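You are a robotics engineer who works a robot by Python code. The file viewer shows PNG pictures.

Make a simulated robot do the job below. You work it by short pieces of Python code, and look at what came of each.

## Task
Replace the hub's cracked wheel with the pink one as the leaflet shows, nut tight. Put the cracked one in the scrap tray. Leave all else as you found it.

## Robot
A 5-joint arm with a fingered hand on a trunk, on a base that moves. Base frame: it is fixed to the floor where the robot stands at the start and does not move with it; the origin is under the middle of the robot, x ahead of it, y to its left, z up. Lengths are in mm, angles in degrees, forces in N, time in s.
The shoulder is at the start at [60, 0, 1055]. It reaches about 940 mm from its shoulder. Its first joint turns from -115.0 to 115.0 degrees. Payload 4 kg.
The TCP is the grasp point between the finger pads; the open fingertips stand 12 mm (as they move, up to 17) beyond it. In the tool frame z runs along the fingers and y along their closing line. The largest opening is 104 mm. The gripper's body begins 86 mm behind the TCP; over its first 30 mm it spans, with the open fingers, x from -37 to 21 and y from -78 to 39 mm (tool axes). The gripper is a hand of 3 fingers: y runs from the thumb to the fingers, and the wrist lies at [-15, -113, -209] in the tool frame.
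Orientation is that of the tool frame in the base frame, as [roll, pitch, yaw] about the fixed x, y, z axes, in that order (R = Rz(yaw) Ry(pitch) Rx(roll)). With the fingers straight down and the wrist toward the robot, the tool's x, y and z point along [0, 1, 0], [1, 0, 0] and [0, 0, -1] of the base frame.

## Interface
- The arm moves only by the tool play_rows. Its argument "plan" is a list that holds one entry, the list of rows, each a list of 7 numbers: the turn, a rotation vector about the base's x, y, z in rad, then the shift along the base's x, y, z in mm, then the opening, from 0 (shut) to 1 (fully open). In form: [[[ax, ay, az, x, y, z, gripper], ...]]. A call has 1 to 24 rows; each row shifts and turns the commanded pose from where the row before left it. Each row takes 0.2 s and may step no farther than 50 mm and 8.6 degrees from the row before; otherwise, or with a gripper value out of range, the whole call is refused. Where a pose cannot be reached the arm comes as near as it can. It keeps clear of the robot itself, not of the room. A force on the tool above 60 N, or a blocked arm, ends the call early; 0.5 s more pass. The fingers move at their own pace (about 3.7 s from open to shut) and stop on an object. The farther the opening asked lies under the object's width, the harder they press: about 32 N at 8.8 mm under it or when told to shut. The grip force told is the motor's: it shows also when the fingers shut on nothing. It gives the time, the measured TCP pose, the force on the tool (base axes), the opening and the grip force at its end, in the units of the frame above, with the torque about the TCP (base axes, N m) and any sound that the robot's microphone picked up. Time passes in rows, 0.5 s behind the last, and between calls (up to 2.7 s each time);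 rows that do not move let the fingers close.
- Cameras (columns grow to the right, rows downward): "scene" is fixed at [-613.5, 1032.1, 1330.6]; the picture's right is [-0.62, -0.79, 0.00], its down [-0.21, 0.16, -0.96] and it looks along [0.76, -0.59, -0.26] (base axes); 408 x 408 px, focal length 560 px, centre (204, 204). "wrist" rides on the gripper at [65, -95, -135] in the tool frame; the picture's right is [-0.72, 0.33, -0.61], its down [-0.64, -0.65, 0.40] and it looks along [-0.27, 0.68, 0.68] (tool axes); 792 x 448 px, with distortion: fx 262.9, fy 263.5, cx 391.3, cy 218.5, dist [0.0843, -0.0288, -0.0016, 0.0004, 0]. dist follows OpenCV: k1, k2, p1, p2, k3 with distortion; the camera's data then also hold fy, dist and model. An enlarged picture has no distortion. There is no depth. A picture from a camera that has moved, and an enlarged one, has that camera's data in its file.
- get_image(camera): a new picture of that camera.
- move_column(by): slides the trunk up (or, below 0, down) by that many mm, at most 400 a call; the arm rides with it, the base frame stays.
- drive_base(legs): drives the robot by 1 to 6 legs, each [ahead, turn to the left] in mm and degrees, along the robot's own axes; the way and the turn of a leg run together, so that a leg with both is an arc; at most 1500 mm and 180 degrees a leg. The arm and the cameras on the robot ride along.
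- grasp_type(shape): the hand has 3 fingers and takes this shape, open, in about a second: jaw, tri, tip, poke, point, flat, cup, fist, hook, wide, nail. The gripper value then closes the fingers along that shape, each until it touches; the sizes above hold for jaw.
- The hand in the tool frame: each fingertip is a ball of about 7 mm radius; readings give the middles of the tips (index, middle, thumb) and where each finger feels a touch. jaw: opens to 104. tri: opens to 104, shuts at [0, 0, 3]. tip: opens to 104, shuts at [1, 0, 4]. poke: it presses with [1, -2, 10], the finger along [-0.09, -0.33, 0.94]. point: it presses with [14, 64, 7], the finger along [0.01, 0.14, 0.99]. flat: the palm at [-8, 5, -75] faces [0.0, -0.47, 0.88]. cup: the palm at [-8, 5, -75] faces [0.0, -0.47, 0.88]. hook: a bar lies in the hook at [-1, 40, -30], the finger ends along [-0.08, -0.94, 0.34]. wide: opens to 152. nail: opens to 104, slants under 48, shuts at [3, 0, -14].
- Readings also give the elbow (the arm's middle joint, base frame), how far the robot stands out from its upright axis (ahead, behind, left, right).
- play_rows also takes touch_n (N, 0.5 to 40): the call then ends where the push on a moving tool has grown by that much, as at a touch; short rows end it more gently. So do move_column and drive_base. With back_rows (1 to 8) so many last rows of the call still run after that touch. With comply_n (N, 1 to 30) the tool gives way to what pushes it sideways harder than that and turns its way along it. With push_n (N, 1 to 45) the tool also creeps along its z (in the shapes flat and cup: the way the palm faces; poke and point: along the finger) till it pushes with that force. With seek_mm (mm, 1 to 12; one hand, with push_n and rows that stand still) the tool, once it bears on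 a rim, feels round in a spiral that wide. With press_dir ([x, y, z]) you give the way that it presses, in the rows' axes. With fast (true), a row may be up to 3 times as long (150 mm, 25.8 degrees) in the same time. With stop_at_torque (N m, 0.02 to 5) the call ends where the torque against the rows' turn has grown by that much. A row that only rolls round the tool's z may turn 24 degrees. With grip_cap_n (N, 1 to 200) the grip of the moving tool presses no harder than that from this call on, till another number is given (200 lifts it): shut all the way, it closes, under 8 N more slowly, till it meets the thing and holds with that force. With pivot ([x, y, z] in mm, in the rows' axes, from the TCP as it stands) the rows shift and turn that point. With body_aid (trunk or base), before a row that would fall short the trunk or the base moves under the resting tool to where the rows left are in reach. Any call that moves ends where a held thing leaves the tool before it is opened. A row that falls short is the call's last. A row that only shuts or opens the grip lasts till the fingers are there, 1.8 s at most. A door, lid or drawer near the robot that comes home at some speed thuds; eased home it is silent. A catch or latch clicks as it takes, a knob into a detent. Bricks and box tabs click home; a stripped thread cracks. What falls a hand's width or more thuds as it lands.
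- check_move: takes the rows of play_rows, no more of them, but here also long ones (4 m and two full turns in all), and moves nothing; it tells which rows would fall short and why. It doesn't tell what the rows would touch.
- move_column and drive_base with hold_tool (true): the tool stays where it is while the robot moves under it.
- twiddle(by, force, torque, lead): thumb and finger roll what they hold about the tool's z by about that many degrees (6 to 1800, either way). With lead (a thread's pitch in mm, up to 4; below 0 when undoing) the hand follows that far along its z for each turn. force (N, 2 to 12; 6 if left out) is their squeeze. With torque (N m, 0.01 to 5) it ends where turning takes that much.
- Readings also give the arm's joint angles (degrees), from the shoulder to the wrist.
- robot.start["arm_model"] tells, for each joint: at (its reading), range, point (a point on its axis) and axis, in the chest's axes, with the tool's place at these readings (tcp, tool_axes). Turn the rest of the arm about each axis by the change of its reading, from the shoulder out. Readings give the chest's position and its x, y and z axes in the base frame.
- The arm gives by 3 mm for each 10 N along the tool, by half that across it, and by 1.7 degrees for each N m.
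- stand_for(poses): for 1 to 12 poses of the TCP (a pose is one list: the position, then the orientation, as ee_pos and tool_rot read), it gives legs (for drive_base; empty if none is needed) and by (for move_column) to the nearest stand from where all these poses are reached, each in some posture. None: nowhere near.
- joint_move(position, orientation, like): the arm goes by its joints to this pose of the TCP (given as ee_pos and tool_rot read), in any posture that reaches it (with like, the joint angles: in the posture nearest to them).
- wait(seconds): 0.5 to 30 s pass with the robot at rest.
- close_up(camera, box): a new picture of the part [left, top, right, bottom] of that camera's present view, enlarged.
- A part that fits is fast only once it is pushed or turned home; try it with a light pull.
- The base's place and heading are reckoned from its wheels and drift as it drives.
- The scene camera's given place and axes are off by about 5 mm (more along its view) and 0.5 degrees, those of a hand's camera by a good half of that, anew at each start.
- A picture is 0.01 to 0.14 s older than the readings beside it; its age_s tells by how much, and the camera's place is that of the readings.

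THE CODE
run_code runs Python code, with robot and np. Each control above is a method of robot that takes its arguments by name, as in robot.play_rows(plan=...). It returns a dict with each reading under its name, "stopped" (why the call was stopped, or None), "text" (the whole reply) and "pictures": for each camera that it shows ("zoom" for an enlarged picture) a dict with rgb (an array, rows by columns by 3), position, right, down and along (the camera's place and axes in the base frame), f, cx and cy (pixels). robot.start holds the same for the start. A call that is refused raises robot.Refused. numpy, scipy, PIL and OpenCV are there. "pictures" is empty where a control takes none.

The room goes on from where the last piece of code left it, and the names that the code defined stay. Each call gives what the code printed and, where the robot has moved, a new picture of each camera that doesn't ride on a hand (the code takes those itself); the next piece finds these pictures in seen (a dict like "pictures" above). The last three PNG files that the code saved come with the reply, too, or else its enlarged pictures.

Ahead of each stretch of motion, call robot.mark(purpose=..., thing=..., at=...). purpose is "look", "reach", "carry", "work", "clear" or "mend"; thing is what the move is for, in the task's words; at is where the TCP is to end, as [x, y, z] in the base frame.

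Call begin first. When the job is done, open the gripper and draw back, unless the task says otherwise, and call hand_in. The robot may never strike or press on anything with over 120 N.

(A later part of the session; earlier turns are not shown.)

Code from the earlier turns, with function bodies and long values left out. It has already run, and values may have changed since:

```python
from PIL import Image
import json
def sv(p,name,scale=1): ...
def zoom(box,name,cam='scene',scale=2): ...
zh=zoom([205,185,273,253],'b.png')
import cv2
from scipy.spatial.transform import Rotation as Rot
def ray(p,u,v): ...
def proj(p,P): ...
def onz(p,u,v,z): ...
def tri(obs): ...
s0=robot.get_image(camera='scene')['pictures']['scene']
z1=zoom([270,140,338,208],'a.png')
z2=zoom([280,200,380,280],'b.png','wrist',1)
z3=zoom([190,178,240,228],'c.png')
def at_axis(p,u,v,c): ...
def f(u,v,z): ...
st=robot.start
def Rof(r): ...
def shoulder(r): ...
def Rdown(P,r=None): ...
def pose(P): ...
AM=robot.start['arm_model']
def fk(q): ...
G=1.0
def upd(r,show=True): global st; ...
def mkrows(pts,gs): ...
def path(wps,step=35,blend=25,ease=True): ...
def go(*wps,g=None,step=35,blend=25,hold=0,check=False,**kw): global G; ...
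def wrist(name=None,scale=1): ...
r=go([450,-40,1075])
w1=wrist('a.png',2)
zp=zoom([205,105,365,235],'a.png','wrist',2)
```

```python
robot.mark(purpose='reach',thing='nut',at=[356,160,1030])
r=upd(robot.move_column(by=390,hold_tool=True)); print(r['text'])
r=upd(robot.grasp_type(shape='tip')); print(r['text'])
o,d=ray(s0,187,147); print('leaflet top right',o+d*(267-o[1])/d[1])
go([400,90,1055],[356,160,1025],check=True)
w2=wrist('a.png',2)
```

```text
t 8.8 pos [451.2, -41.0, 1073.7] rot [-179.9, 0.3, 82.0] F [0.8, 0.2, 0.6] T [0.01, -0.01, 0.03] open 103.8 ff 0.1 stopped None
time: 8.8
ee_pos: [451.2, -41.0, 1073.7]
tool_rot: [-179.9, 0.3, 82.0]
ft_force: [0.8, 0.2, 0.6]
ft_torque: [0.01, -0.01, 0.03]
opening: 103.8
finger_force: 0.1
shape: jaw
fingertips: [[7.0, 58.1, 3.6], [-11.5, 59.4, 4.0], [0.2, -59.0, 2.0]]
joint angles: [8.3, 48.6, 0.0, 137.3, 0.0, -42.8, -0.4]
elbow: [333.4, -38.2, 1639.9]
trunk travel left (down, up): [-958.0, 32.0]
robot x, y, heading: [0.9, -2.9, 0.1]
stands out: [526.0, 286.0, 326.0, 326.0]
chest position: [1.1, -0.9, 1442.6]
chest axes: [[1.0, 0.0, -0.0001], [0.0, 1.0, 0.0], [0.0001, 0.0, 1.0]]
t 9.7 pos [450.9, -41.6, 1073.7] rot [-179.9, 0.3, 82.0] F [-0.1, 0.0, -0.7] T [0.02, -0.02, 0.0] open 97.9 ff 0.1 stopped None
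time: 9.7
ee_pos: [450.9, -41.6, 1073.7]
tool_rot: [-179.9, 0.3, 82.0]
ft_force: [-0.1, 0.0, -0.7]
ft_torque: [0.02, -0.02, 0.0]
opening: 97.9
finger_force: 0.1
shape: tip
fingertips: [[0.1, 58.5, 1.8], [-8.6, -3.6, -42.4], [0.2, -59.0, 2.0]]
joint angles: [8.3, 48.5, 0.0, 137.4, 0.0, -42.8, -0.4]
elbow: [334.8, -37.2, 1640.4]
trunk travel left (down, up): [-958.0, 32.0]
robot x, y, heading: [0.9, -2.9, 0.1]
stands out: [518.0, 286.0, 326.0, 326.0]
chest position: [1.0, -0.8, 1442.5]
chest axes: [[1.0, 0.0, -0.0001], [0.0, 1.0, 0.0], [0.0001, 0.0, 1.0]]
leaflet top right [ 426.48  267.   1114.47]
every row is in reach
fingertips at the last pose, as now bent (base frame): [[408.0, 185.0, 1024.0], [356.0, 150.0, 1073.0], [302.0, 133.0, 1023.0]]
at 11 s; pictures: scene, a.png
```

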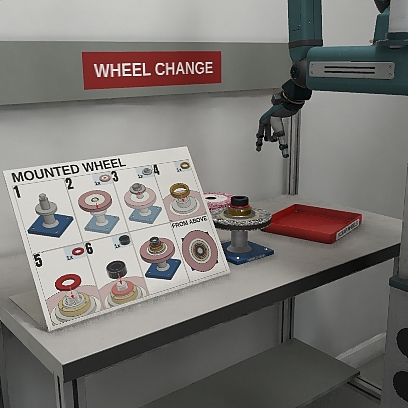

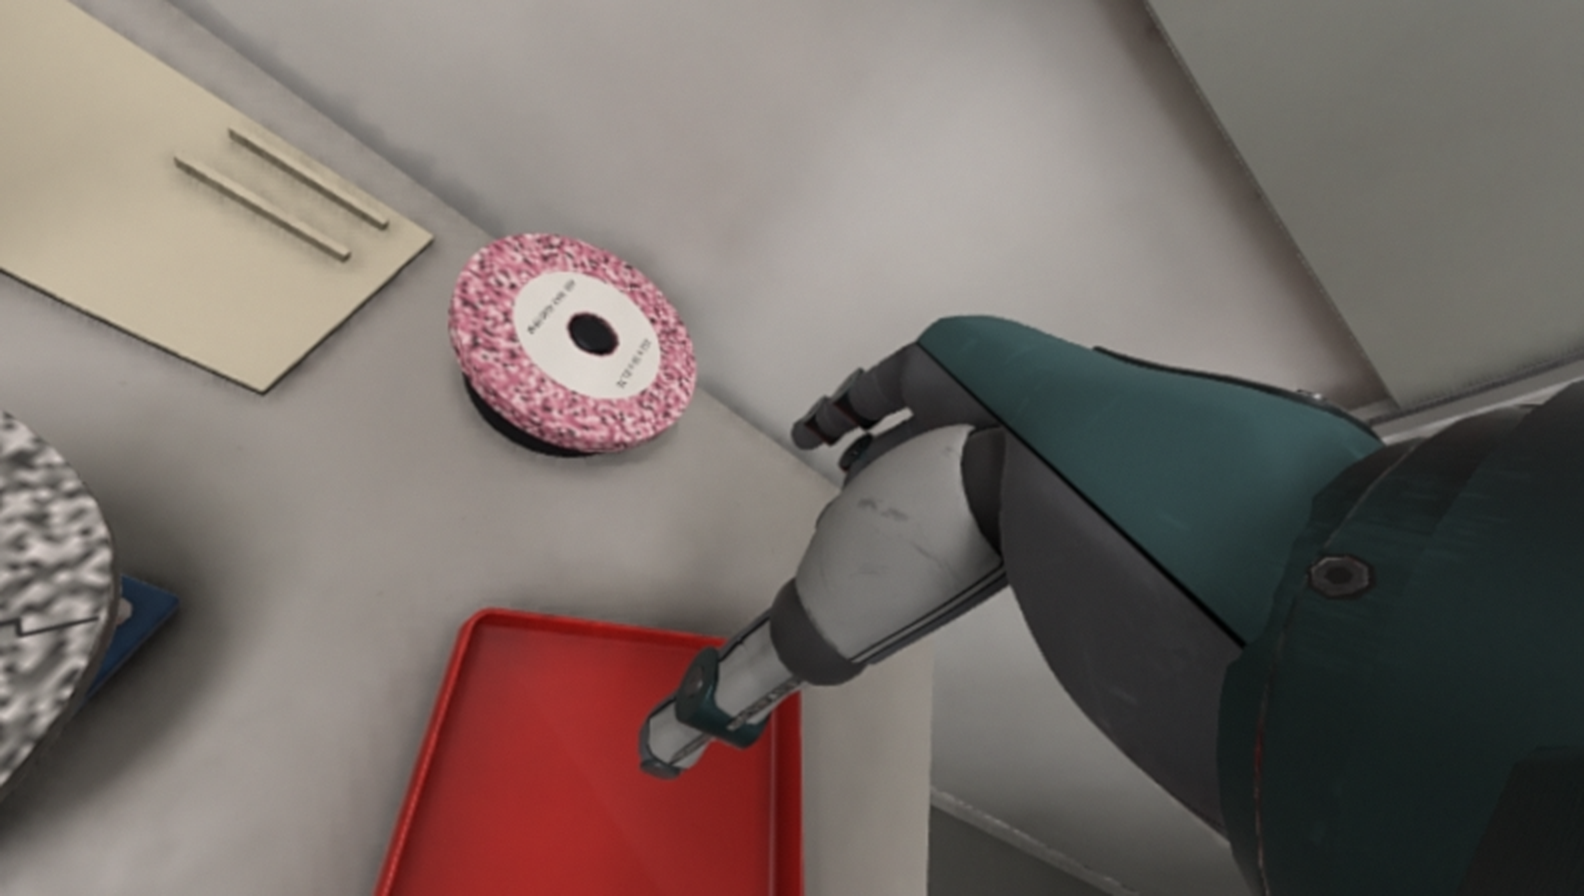

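```python
import re
def cmd_tips(n=8):
    acc=[]
    for k in range(n):
        d=(k+0.5)/n-0.5
        t=robot.check_move(plan=[[[0,0,0,d,d,d,G]]])['text']
        acc.append(np.array(json.loads(re.search(r'\[\[.*\]\]',t).group(0)))-d)
    return np.mean(acc,0)
def cmd_pose(n=8):
    T=cmd_tips(n);F=np.array(st['fingertips'])
    R,_=Rot.align_vectors(T-T.mean(0),F-F.mean(0))
    return T.mean(0)-R.apply(F.mean(0)),R
P,R=cmd_pose();print(P,R.as_euler('xyz',degrees=True))
r=go([400,90,1055],[356,160,1025],g=0.65); print(r['text'])
P,R=cmd_pose();print(P,R.as_euler('xyz',degrees=True))
w3=wrist('a.png',2); r3=st
```

```text
[ 449.89  -42.25 1075.71] [-179.89    0.99   81.97]
t 18.0 pos [356.6, 159.7, 1025.4] rot [179.7, -0.1, 115.7] F [-0.6, 0.1, 0.3] T [0.0, 0.02, -0.02] open 67.8 ff 0.1 stopped None
time: 18.0
ee_pos: [356.6, 159.7, 1025.4]
tool_rot: [179.7, -0.1, 115.7]
ft_force: [-0.6, 0.1, 0.3]
ft_torque: [0.0, 0.02, -0.02]
opening: 67.8
finger_force: 0.1
shape: tip
fingertips: [[-0.2, 41.2, 3.9], [-9.0, -3.9, -46.7], [-0.3, -41.8, 3.6]]
joint angles: [-25.8, 60.3, 0.0, 140.5, 0.0, -57.9, 0.1]
elbow: [342.7, 135.9, 1579.0]
joints allow a turn about the tool's z of: [0.0, 0.0]
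trunk travel left (down, up): [-958.0, 32.0]
robot x, y, heading: [0.9, -2.9, 0.1]
stands out: [420.0, 286.0, 326.0, 326.0]
chest position: [0.9, -0.7, 1442.5]
chest axes: [[1.0, 0.0, 0.0], [0.0, 1.0, -0.0001], [0.0, 0.0001, 1.0]]
[ 355.43  159.81 1025.87] [-179.8    -0.38  115.82]
at 18 s; pictures: scene, a.png
```

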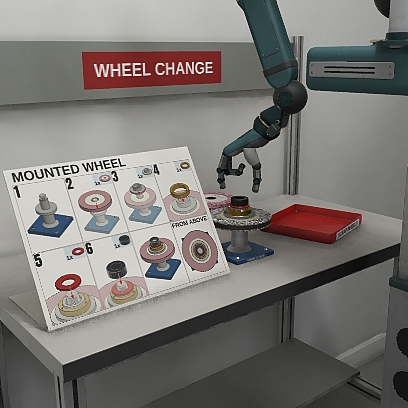

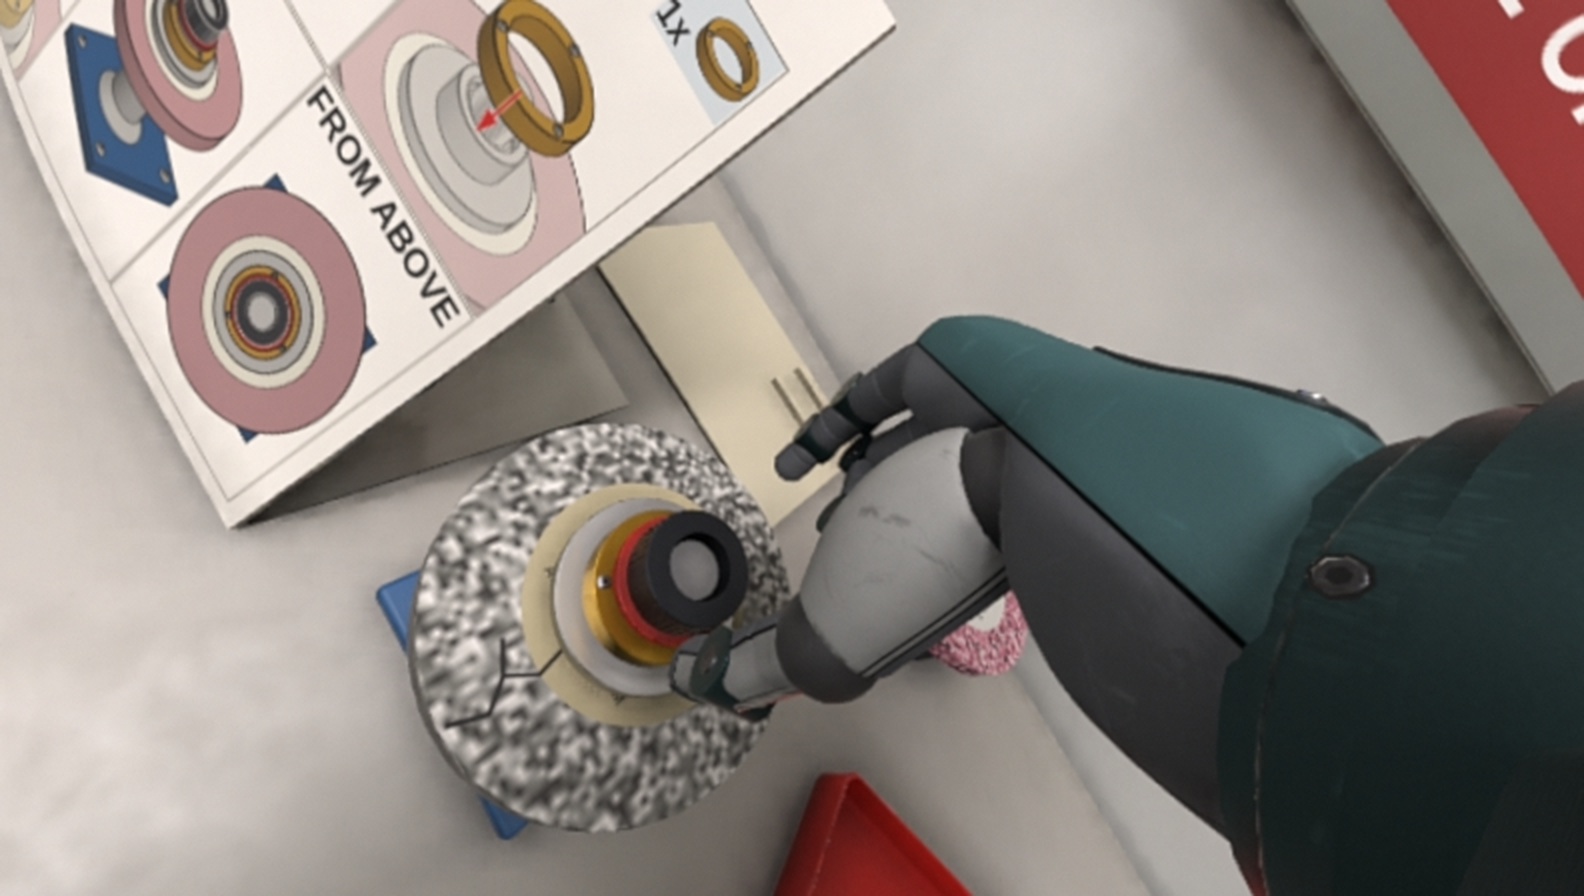

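```python
za=zoom([195,200,420,425],'a.png','wrist',2); zb=zoom([280,205,430,360],'b.png','wrist',2); zc=zoom([205,165,280,240],'c.png')
for p in (za,zb,w3): print({k:v for k,v in p.items() if k!='rgb'})
def tipsw(r=None):
    r=r or st; return Rof(r).apply(np.array(r['fingertips']))+r['ee_pos']
print(proj(zb,tipsw())*2, proj(zc,tipsw())*2)
```

```text
{'position': array([ 243.4,  177.3, 1159.1]), 'right': array([ 0.6 , -0.51,  0.61]), 'down': array([-0.31, -0.86, -0.41]), 'along': array([ 0.74,  0.06, -0.68]), 'f': 541.1, 'cx': 561.4, 'cy': 37.8, 'age_s': 0.031}
{'position': array([ 243.4,  177.3, 1159.1]), 'right': array([ 0.6 , -0.51,  0.61]), 'down': array([-0.31, -0.86, -0.41]), 'along': array([ 0.74,  0.06, -0.68]), 'f': 774.4, 'cx': 500.8, 'cy': 39.3, 'age_s': 0.031}
{'position': array([ 243.4,  177.3, 1159.1]), 'right': array([ 0.6 , -0.51,  0.61]), 'down': array([-0.31, -0.86, -0.41]), 'along': array([ 0.74,  0.06, -0.68]), 'f': 262.9, 'cx': 391.3, 'cy': 218.5, 'fy': 263.5, 'dist': array([ 0.08, -0.03, -0.  ,  0.  ,  0.  ]), 'model': 'radial', 'age_s': 0.031}
[[1049.33  149.35]
 [1320.19  343.56]
 [ 783.74  749.31]] [[219.35 195.64]
 [428.32 -16.73]
 [569.88 234.77]]
at 18 s; pictures: a.png, b.png, c.png
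```

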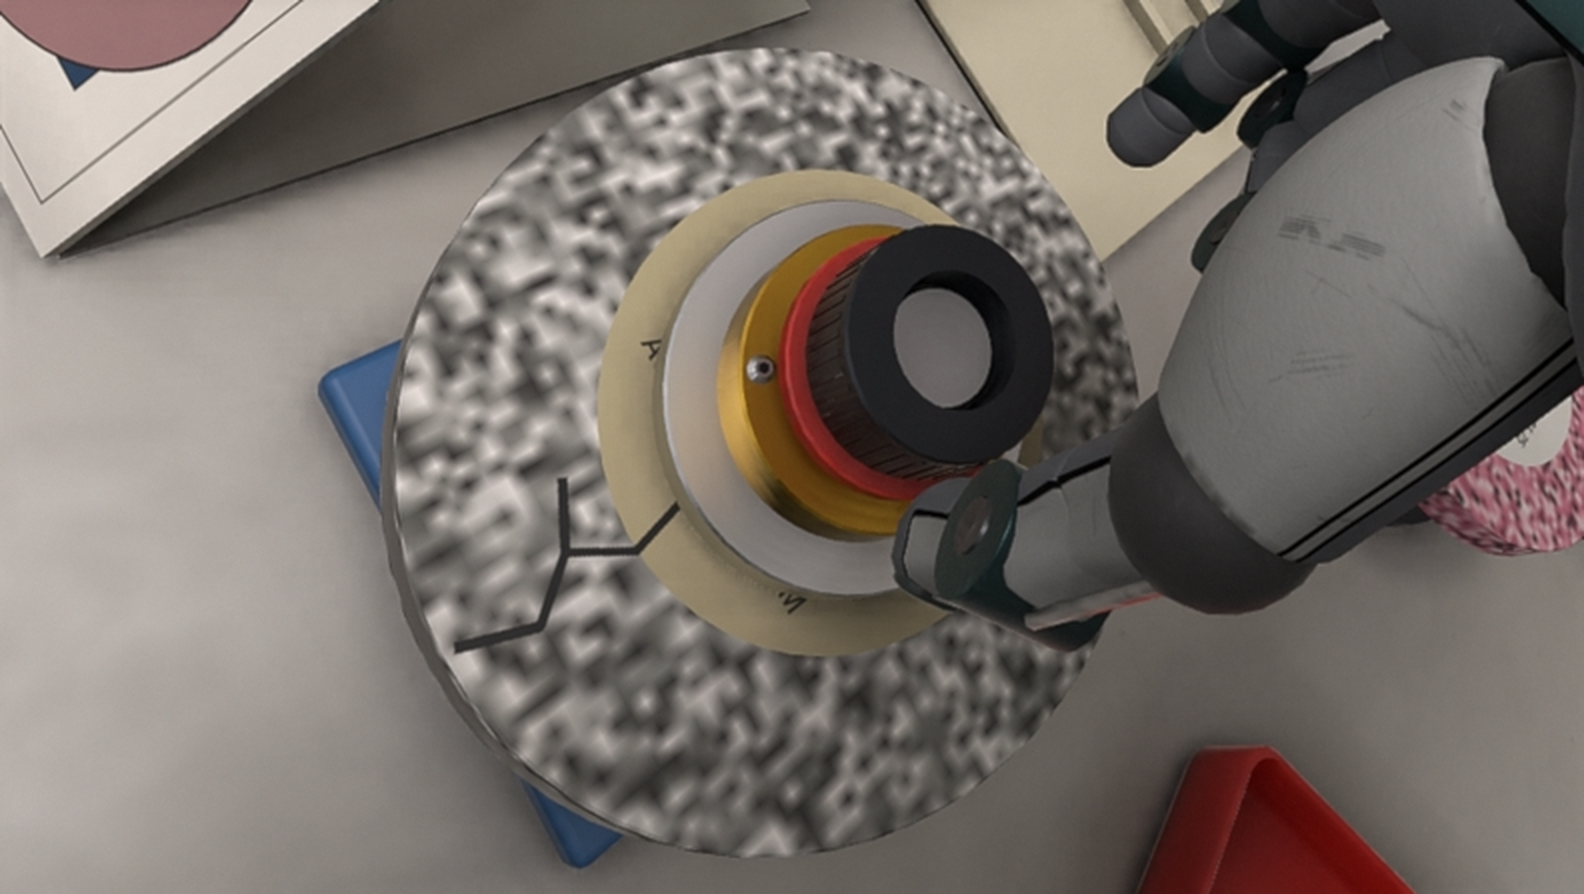

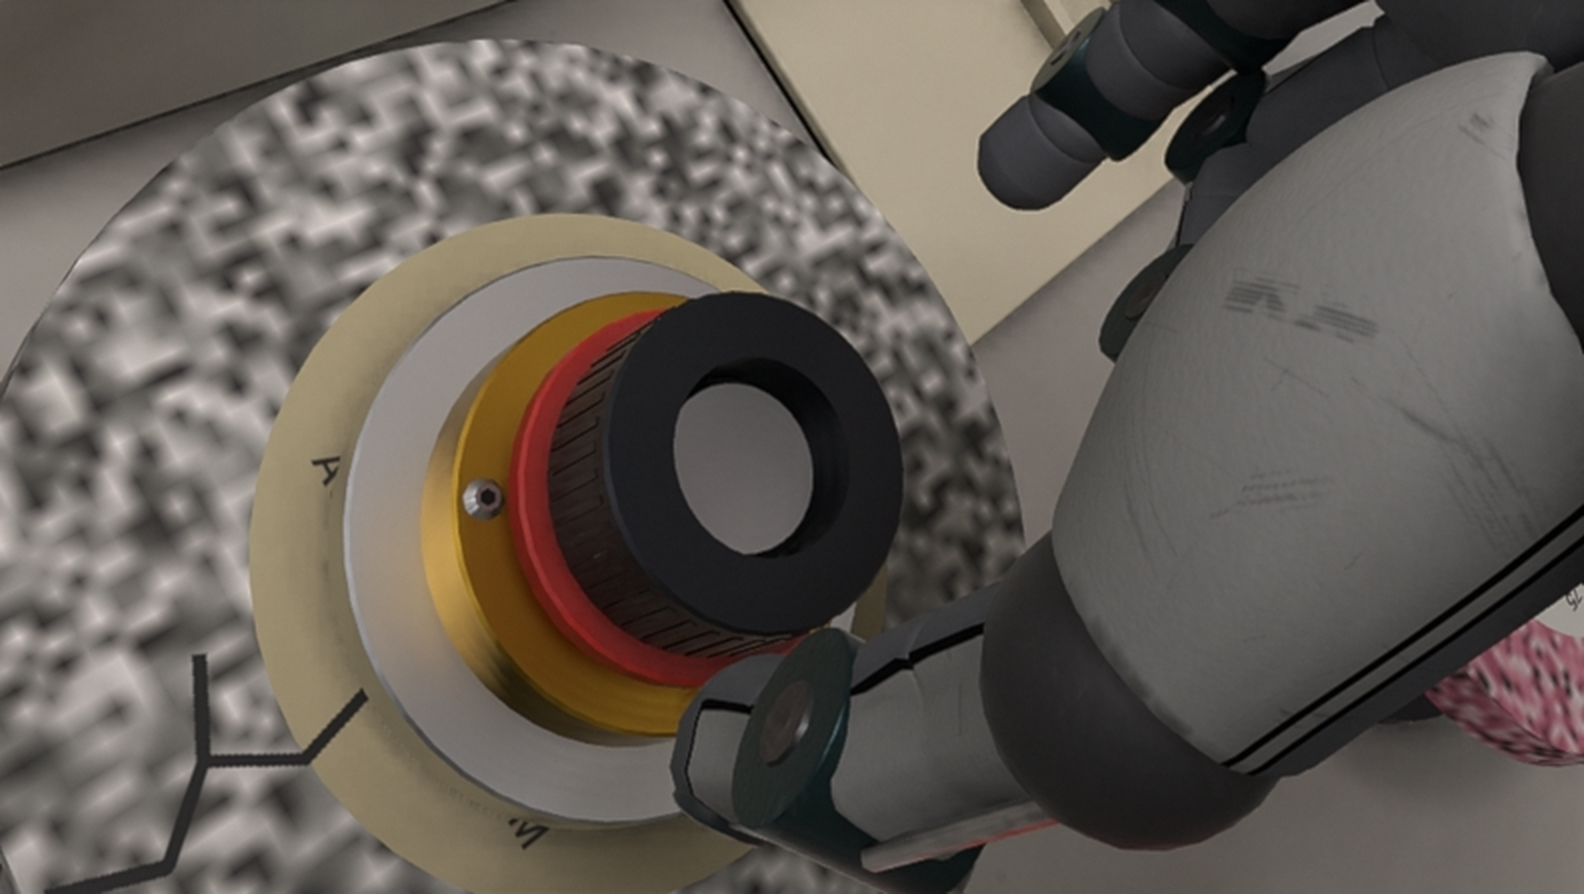

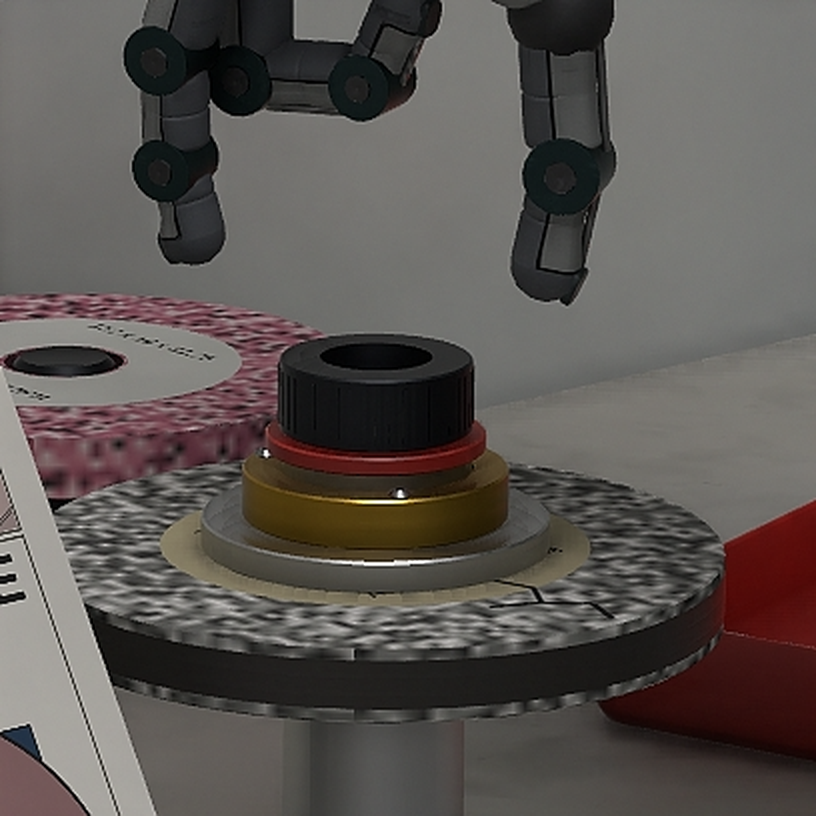

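```python
from scipy.optimize import least_squares
from scipy.ndimage import map_coordinates, gaussian_filter
def corr(p,x):
    q=dict(p);M=np.array([p['right'],p['down'],p['along']],float).T
    q['position']=np.array(p['position'],float)+M@x[:3]
    M2=M@Rot.from_rotvec(np.radians(x[3:6])).as_matrix()
    q['right'],q['down'],q['along']=M2.T
    return q
def planepts(p,pts,z):
    pts=np.array(pts,float)
    if p.get('dist') is not None: return np.array([onz(p,u,v,z) for u,v in pts])
    d=np.outer((pts[:,0]-p['cx'])/p['f'],p['right'])+np.outer((pts[:,1]-p['cy'])/p['f'],p['down'])+p['along']
    return p['position']+d*((z-p['position'][2])/d[:,2])[:,None]
def circ(c,rad,n=180,a0=0,a1=360):
    a=np.radians(np.linspace(a0,a1,n)); return np.stack([c[0]+rad*np.cos(a),c[1]+rad*np.sin(a),np.full(n,c[2])],1)
def cres(p,pts,c,rad):
    # image-space distance (in mm at the object) of points from a level circle
    pts=np.array(pts,float)
    fn=lambda q: np.linalg.norm(planepts(p,q,c[2])[:,:2]-c[:2],axis=1)-rad
    e=fn(pts); g=np.hypot(fn(pts+[.1,0])-e,fn(pts+[0,.1])-e)/.1
    return e/g*((np.array(c)-p['position'])@p['along'])/p['f']
def pres(p,uv,P): return (proj(p,P)[0]-uv)*((np.array(P)-p['position'])@p['along'])/p['f']
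h2=lambda a: np.array(a,float)/2
r0=robot.start
OB=dict(
 wheel_w=h2([(760,47),(640,77),(540,138),(460,222),(410,325),(394,450),(412,580),(470,705),(560,795),(680,848),(790,856),(900,828),(1000,762),(1070,675),(1136,380),(1100,260),(1000,130),(880,63)]),
 label_w=h2([(560,213),(440,243),(330,330),(262,470),(251,580),(280,720),(350,830),(700,253)]),
 nut_w=h2([(740,292),(830,325),(885,395),(903,480),(880,565),(820,622),(690,299)]),
 hole_w=h2([(750,358),(690,392),(674,450),(700,520),(765,556),(830,520),(848,460),(820,390)]),
 wheel_s=h2([(800,372),(392,477),(200,459),(620,456),(750,415),(680,293),(150,291),(100,424)]),
 label_s=h2([(176,363),(652,363),(414,429),(250,410),(580,410)]),
 nut_s=h2([(307,157),(524,157),(415,127),(350,133),(480,133)]),
 hole_s=h2([(352,153),(478,153),(415,138),(415,168)]),
 pink_w=h2([(670,82),(540,110),(440,190),(395,300),(420,460),(510,600),(650,715),(800,778),(920,790),(1060,768),(1160,690),(1207,540),(1170,380),(1070,245),(940,150),(800,96)]),
 plab_w=h2([(765,209),(660,228),(598,295),(587,360),(625,480),(720,580),(830,633),(920,643),(1020,612),(1084,510),(1055,385),(970,285),(870,226)]),
 plab_s=h2([(607,330),(341,267),(341,398),(480,277),(500,384)]),
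 pink_s=h2([(341,229),(341,445),(600,250),(560,430)]))
PT=[((196,653),(301*2,163*2)),((338,655),(421*2,289*2))]
def unpack(x):
    return dict(S=x[0:6],W=x[6:12],n0=x[12:18],n1=x[18:24],n3=x[24:30],H=x[30:32],zw=x[32],zn=x[33],rl=x[34],rn=x[35],rh=x[36],Pk=x[37:40],rpl=x[40],zt=x[41],p1=x[42:44],p2=x[44:46],lf=x[46:49],mc=x[49:51],lt=x[51:54])
def res(x,det=False):
    u=unpack(x);o={}
    S=lambda p:corr(p,u['S']); Wc=lambda p,n:corr(p,u['W']+u[n])
    o['prS']=u['S']/[4,4,8,.4,.4,.4];o['prW']=u['W']/[2,2,3,.25,.25,.25]
    for n in('n0','n1','n3'):o[n]=u[n]/[.4,.4,.4,.1,.1,.1]
    s=.35
    cw=np.r_[u['H'],u['zw']];cn=np.r_[u['H'],u['zn']]
    o['ww']=cres(Wc(za,'n3'),OB['wheel_w'],cw,76)/s;o['lw']=cres(Wc(zb,'n3'),OB['label_w'],cw,u['rl'])/s
    o['nw']=cres(Wc(zb,'n3'),OB['nut_w'],cn-[0,0,.5],u['rn'])/s;o['hw']=cres(Wc(zb,'n3'),OB['hole_w'],cn,u['rh'])/s
    o['ws']=cres(S(zh),OB['wheel_s'],cw,76)/.6;o['ls']=cres(S(zh),OB['label_s'],cw,u['rl'])/s
    o['ns']=cres(S(zh),OB['nut_s'],cn-[0,0,.3],u['rn'])/s;o['hs']=cres(S(zh),OB['hole_s'],cn,u['rh'])/s
    o['pw']=cres(Wc(zp,'n1'),OB['pink_w'],u['Pk'],76)/.5;o['plw']=cres(Wc(zp,'n1'),OB['plab_w'],u['Pk'],u['rpl'])/.5
    o['pls']=cres(S(z3),OB['plab_s'],u['Pk'],u['rpl'])/.5;o['ps']=cres(S(z3),OB['pink_s'],u['Pk'],76)/.6
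    for k,(a,b) in zip(('p1','p2'),PT):
        P=np.r_[u[k],u['zt']];o[k]=np.r_[pres(S(z1),h2(a),P),pres(Wc(z2,'n0'),h2(b),P)]/1.
    o['lf']=np.r_[pres(S(s0),[180+204*200/816,130+584*200/816],u['lf']),pres(Wc(za,'n3'),h2((43,257)),u['lf'])]/1.
    o['lt']=np.r_[pres(S(s0),[180+28*200/816,130+67*200/816],u['lt']),pres(Wc(w3,'n3'),h2((895,24)),u['lt'])]/1.
    T0=tipsw(r0);T3=tipsw(r3)
    o['t3s']=np.r_[pres(S(zc),h2((192,232)),T3[0]),pres(S(zc),h2((546,266)),T3[2])]/.8
    o['t0s']=np.r_[pres(S(z1),h2((356,129)),T0[0]),pres(S(z1),h2((415,133)),T0[1]),pres(S(z1),h2((486,200)),T0[2])]/.8
    o['t3w']=pres(Wc(zb,'n3'),h2((1030,160)),T3[0])/.7
    return o if det else np.concatenate(list(o.values()))
x0=np.r_[np.zeros(30),356,160,950,994,48,22,12.5,617,42,920,48,855,694,-359,665,-388,268,267,855,0,0,426,267,1114]
sol=least_squares(res,x0);U=unpack(sol.x)
for k,v in U.items():print(k,v)
for k,v in res(sol.x,True).items():print(k,v)
C=np.linalg.pinv(sol.jac.T@sol.jac);print('sd',np.sqrt(np.diag(C))[30:42])
```

```text
S [ 6.73 -1.03 10.14  0.31 -0.06  0.59]
W [ 2.06 -1.91 -2.66 -0.11 -0.05 -0.13]
n0 [-0.05 -0.06 -0.01  0.02 -0.02  0.01]
n1 [ 0.03 -0.02 -0.02 -0.05 -0.05 -0.02]
n3 [ 0.1   0.   -0.02  0.01  0.06 -0.01]
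H [349.75 163.03]
zw 956.3525076808778
zn 999.4309651143891
rl 46.853274607336004
rn 21.082249784754563
rh 12.075588698315094
Pk [610.26  41.02 926.42]
rpl 47.06847092666957
zt 858.3581366490289
p1 [ 689.39 -356.23]
p2 [ 661.39 -385.3 ]
lf [261.01 269.03 863.29]
mc [-170875.75   60053.89]
lt [ 411.32  269.56 1125.17]
prS [ 1.68 -0.26  1.27  0.78 -0.15  1.47]
prW [ 1.03 -0.96 -0.89 -0.43 -0.19 -0.51]
n0 [-0.13 -0.15 -0.02  0.23 -0.2   0.08]
n1 [ 0.08 -0.04 -0.05 -0.55 -0.46 -0.2 ]
n3 [ 0.26  0.   -0.05  0.15  0.58 -0.08]
ww [ 0.33 -1.91 -1.76  1.16  1.99 -0.54 -0.85  0.72  1.16  0.46  0.14 -0.15 -1.26 -2.91  0.17  0.78  0.91  0.88]
lw [ 0.73 -0.58 -1.27 -2.1  -1.88  0.59  3.7  -1.43]
nw [-0.33  0.23  0.52  0.14 -0.85 -1.58  0.17]
hw [ 0.45 -0.21 -0.7  -1.22 -0.94 -0.77  0.81  1.11]
ws [ 0.5   0.98  1.44 -1.1  -2.16 -0.14 -0.76 -0.75]
ls [ 0.97  1.06 -0.42 -0.1  -1.12]
ns [ 0.91  1.25  0.14 -0.37  0.03]
hs [ 0.91  0.98 -0.64  0.42]
pw [-0.7  -1.18 -1.67 -0.39  0.2   0.6   1.23  1.3  -0.45  0.72 -0.59 -1.36  0.75  1.27  0.85  0.02]
plw [-0.34  1.25  0.67 -0.37 -0.32  0.12  0.13 -0.6  -1.29 -0.36 -0.03  0.51  1.24]
pls [ 0.11  0.06 -0.74 -0.32 -0.6 ]
ps [ 0.06  0.27 -0.25  0.71]
p1 [ 0.2  -0.   -0.13 -0.16]
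p2 [ 0.3   0.01 -0.2  -0.22]
lf [-0.03 -0.01 -0.01  0.03]
lt [ 0.05  0.33  0.23 -0.14]
t3s [ 0.75 -0.57  0.42 -0.05]
t0s [-1.34  0.92  0.73 -0.61 -0.63 -0.1 ]
t3w [0.37 0.07]
code13:67: RuntimeWarning: invalid value encountered in sqrt
  C=np.linalg.pinv(sol.jac.T@sol.jac);print('sd',np.sqrt(np.diag(C))[30:42])
sd [0.79 0.58 0.59 0.56 0.11 0.14 0.12 1.   0.93 0.68 0.16 1.17]
at 18 s; pictures: none, as the robot has not moved
```

```python
CS=U['S'].copy();CW=U['W'].copy()
def Z(box,name=None,cam='scene',scale=2):
    p=robot.close_up(camera=cam,box=box)['pictures']['zoom']
    if name: sv(p,name,scale)
    q=corr(p,CS if cam=='scene' else CW); q['raw']=p; q['st']=st
    return q
H=np.array([349.8,163.0])
robot.mark(purpose='reach',thing='nut',at=[349.8,163.0,997.5])
r=go([*H,1012],[*H,997.5],g=0.54,step=15,blend=8); print(r['fingertips'])
zb4=Z([280,190,430,345],'a.png','wrist'); zc4=Z([205,175,273,243],'b.png')
print(proj(zb4,tipsw())*2, proj(zc4,tipsw())*2, proj(zb4,[*H,999.4])*2)
```

```text
t 19.0 pos [348.5, 164.3, 996.4] rot [-179.8, -0.1, 117.1] F [0.0, 0.3, -0.1] T [0.0, -0.01, -0.03] open 54.3 ff 0.0 stopped None
[[-0.2, 35.5, 4.4], [-9.0, -3.9, -46.7], [0.6, -35.0, 2.3]]
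[[1012.81  273.5 ]
 [1284.45  434.76]
 [ 792.21  758.96]] [[247.88 293.39]
 [450.08  49.23]
 [580.66 317.41]] [[963.95 475.54]]
at 19 s; pictures: scene, a.png, b.png
```

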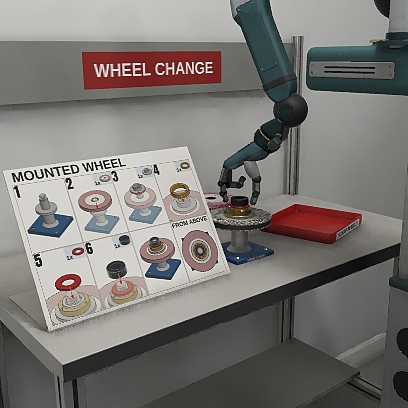

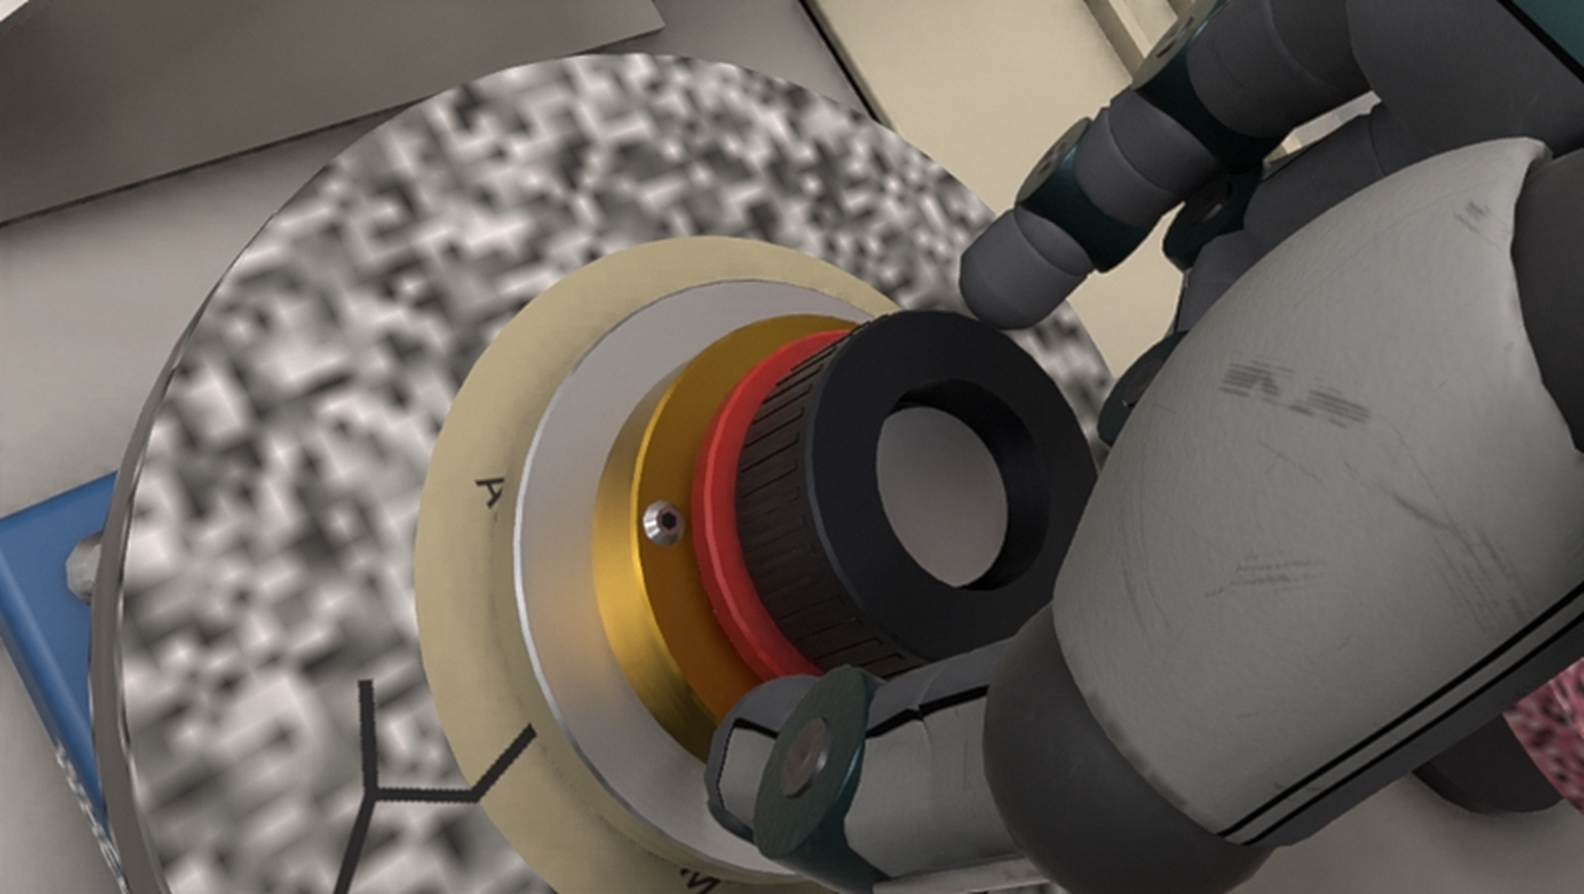

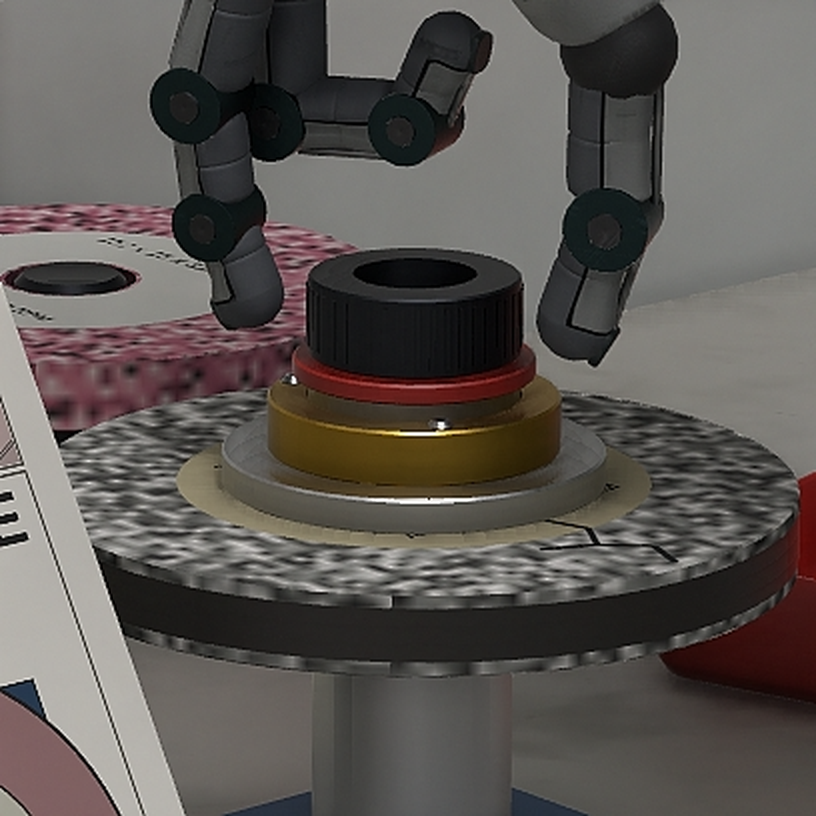

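```python
def edges(p,c,rad,arcs,w=5,n=60,minstr=2.0):
    im=gaussian_filter(p['rgb'].astype(float),(0.7,0.7,0));out=[]
    for a0,a1 in arcs:
        m=max(3,int(n*abs(a1-a0)/360))
        A=proj(p,circ(c,rad,m,a0,a1));B=proj(p,circ(c,rad,m,a0+.1,a1+.1));T=B-A;T/=np.linalg.norm(T,axis=1)[:,None]
        N=np.stack([T[:,1],-T[:,0]],1);s=np.arange(-w,w+.01,.25)
        for a,nn in zip(A,N):
            q=a+np.outer(s,nn)
            if q.min()<1 or q[:,0].max()>im.shape[1]-1 or q[:,1].max()>im.shape[0]-1: continue
            v=np.stack([map_coordinates(im[...,k],[q[:,1]-.5,q[:,0]-.5],order=1) for k in range(3)],1)
            g=np.linalg.norm(v[4:]-v[:-4],axis=1);i=g.argmax()
            if g[i]>minstr and 0<i<len(g)-1: out.append(q[i+2])
    return np.array(out).reshape(-1,2)
def fit(p,c0,circles,zsd=5,ws=(8,4,2.5),name=None,scale=2,extra=()):
    c=np.array(c0,float)
    for w in ws:
        E=[edges(p,c+[0,0,dz],rad,arcs,w) for dz,rad,arcs in circles]
        fn=lambda x: np.concatenate([cres(p,e,x+[0,0,dz],rad)/.3 for e,(dz,rad,_) in zip(E,circles) if len(e)]+[np.full(16,(x[2]-c0[2])/zsd/4)])
        s=least_squares(fn,c,loss='soft_l1');c=s.x
    if name: overlay(p,[(c+[0,0,dz],rad) for dz,rad,*_ in list(circles)+list(extra)],name,scale,np.concatenate(E))
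    print('fit',c,'tool',intool(c,p.get('st')),'med',[ (len(e),round(float(np.median(cres(p,e,c+[0,0,dz],rad))),2),round(float(np.median(abs(cres(p,e,c+[0,0,dz],rad)))),2)) for e,(dz,rad,_) in zip(E,circles) if len(e)])
    return c
def intool(P,r=None):
    r=r or st;return Rof(r).inv().apply(np.array(P)-r['ee_pos'])
def overlay(p,cs,name,scale=2,pts=None,lab=False):
    im=np.array(Image.fromarray(p['rgb']).resize((p['rgb'].shape[1]*scale,p['rgb'].shape[0]*scale),Image.LANCZOS))
    for j,(c,rad) in enumerate(cs):
        for u,v in proj(p,circ(c,rad,90))*scale: cv2.circle(im,(int(u),int(v)),1,(0,255,0),-1)
        if j==0:
            for a,(u,v) in zip(range(0,360,45),proj(p,circ(c,rad,8,0,315))*scale): cv2.putText(im,str(a),(int(u),int(v)),0,.45,(0,255,255),1)
    if pts is not None:
        for u,v in pts*scale: cv2.circle(im,(int(u),int(v)),2,(255,0,255),-1)
    Image.fromarray(im).save(name)
c=fit(zb4,[349.4,162.2,999.4],[(0,12.05,[(0,360)]),(-43.05,46.9,[(40,195)]),(-.5,21.05,[(-25,60)])],name='a.png',extra=[(-43.05,76),(-15,21),(-15,23.7),(-19,23.7),(-25,28.6),(-37,28.6),(-37,37.6)])
zb3=corr(zb,CW);zb3['st']=r3
c=fit(zb3,[349.8,163,999.4],[(0,12.05,[(0,360)]),(-43.05,46.9,[(40,170)]),(-.5,21.05,[(-90,60)])],name='b.png')
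P,R=cmd_pose();print(P,R.as_euler('xyz',degrees=True))
```

```text
fit [349.69 162.21 999.29] tool [-2.39  0.1  -2.9 ] med [(54, 0.12, 0.12), (23, 0.05, 0.12), (13, -0.18, 0.18)]
fit [349.87 163.09 999.25] tool [ 5.92 -4.73 26.13] med [(58, 0.12, 0.12), (20, -0.0, 0.08), (25, -0.16, 0.16)]
[349.04 162.77 997.65] [179.58   0.45 117.98]
at 19 s; pictures: scene, a.png, b.png
```

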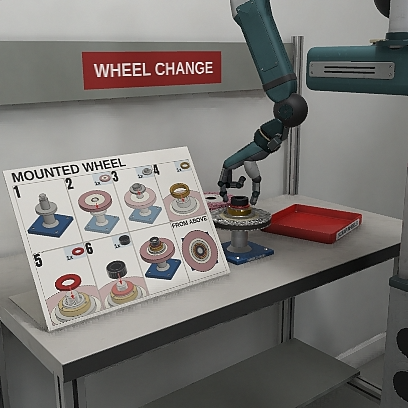

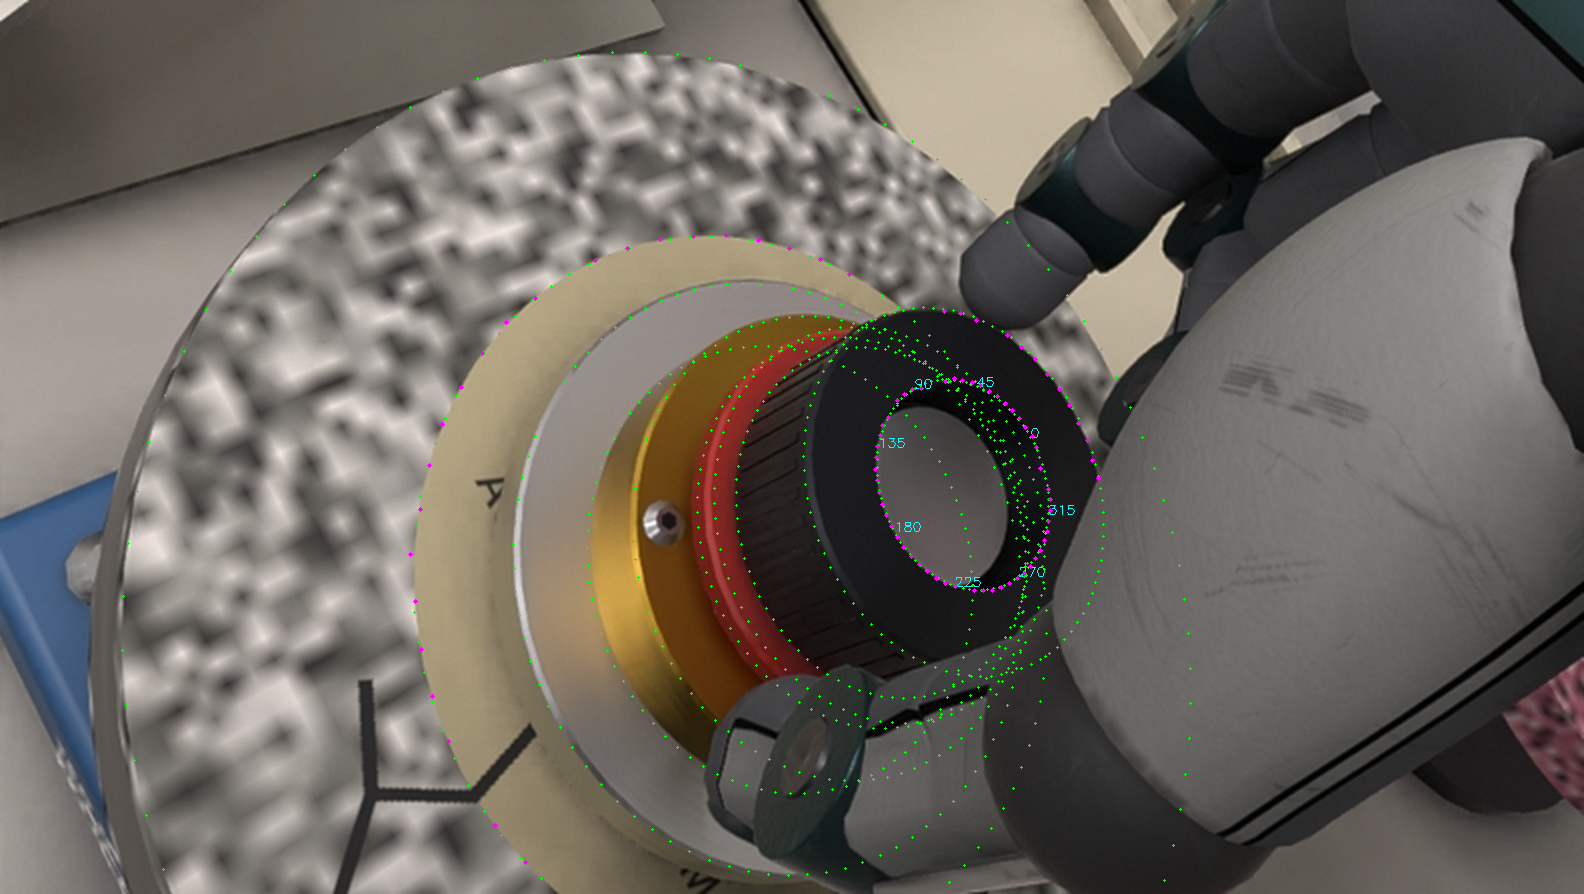

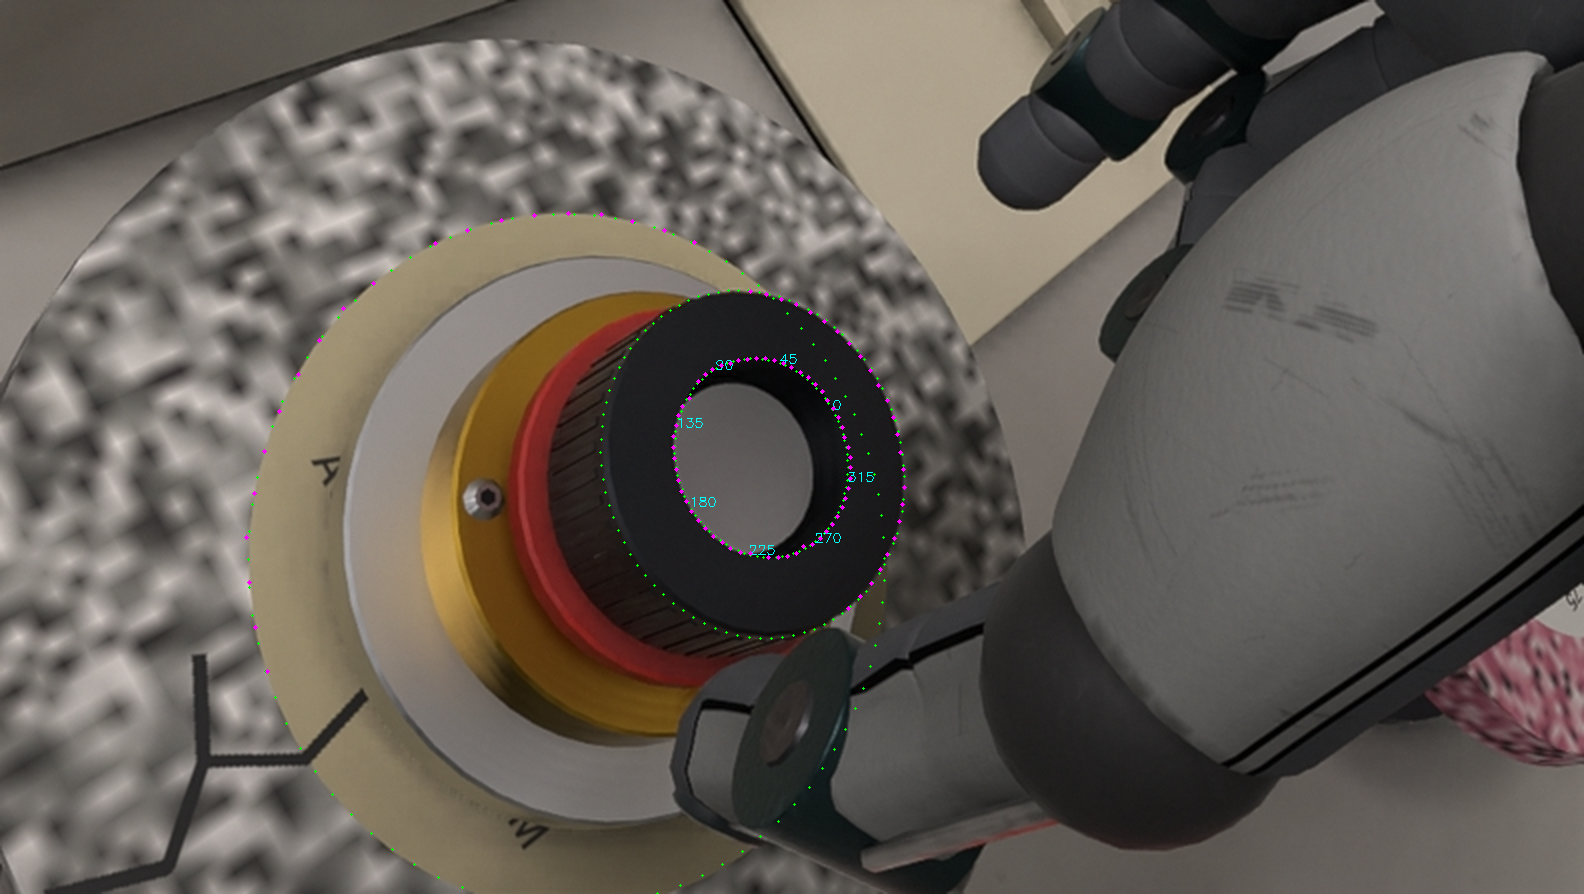

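```python
def rel(d,n=1,g=None,hold=0,**kw):
    global G
    if g is not None:G=g
    P=np.array(st['ee_pos']);d=np.array(d,float)
    rv=(Rdown(P+d)*Rdown(P).inv()).as_rotvec()
    rows=[[float(x) for x in (*(rv/n),*(d/n),G)]]*n+[[0,0,0,0,0,0,G]]*hold
    return upd(robot.play_rows(plan=[rows],**kw))
r=rel([1.0,-2.0,0],g=0.47)
NUT=[(0,12.1,[(0,360)]),(-.5,20.9,[(-25,45)])]
p=Z([280,190,430,345],None,'wrist'); c=fit(p,[349.7,162.6,999.3],NUT+[(-43.05,46.9,[(40,195)])])
robot.mark(purpose='work',thing='nut',at=[349.8,162.6,1007])
r=upd(robot.twiddle(by=-180,force=10,lead=-3)); print(r['text'])
zb5=Z([280,190,430,345],'a.png','wrist'); zc5=Z([205,175,273,243],'b.png')
```

```text
t 19.6 pos [349.2, 163.8, 997.4] rot [-179.9, 0.2, 116.9] F [-0.1, -1.0, -0.2] T [0.03, -0.03, -0.01] open 44.7 ff 0.1 stopped None
fit [350.14 163.81 999.21] tool [-0.42  0.84 -1.81] med [(56, 0.06, 0.09), (11, -0.1, 0.1), (24, 0.01, 0.12)]
t 21.4 pos [349.6, 163.8, 997.4] rot [-179.9, 0.2, 116.9] F [0.9, 1.6, -0.2] T [0.0, 0.02, -0.03] open 38.6 ff 4.8 stopped the wrist has no room to roll
time: 21.4
ee_pos: [349.6, 163.8, 997.4]
tool_rot: [-179.9, 0.2, 116.9]
ft_force: [0.9, 1.6, -0.2]
mean force: [1.16, 0.44, 0.2]
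ft_torque: [0.0, 0.02, -0.03]
opening: 38.6
finger_force: 4.8
shape: tip
fingertips: [[0.0, 24.8, 4.5], [-8.4, -3.5, -56.7], [-0.2, -28.2, 3.5]]
touch: [[1.0, 19.9, 3.5], -, [0.2, -21.8, 2.7]]
joint angles: [-26.6, 65.9, 0.0, 137.4, 0.0, -60.1, -0.3]
elbow: [349.7, 144.9, 1545.4]
trunk travel left (down, up): [-958.0, 32.0]
robot x, y, heading: [0.9, -2.9, 0.1]
stands out: [430.0, 286.0, 326.0, 326.0]
chest position: [1.1, -0.6, 1442.4]
chest axes: [[1.0, 0.0, -0.0001], [0.0, 1.0, -0.0002], [0.0001, 0.0002, 1.0]]
fingers rolled: 0.0
strokes: 0
stopped: the wrist has no room to roll
at 21 s; pictures: scene, a.png, b.png
```

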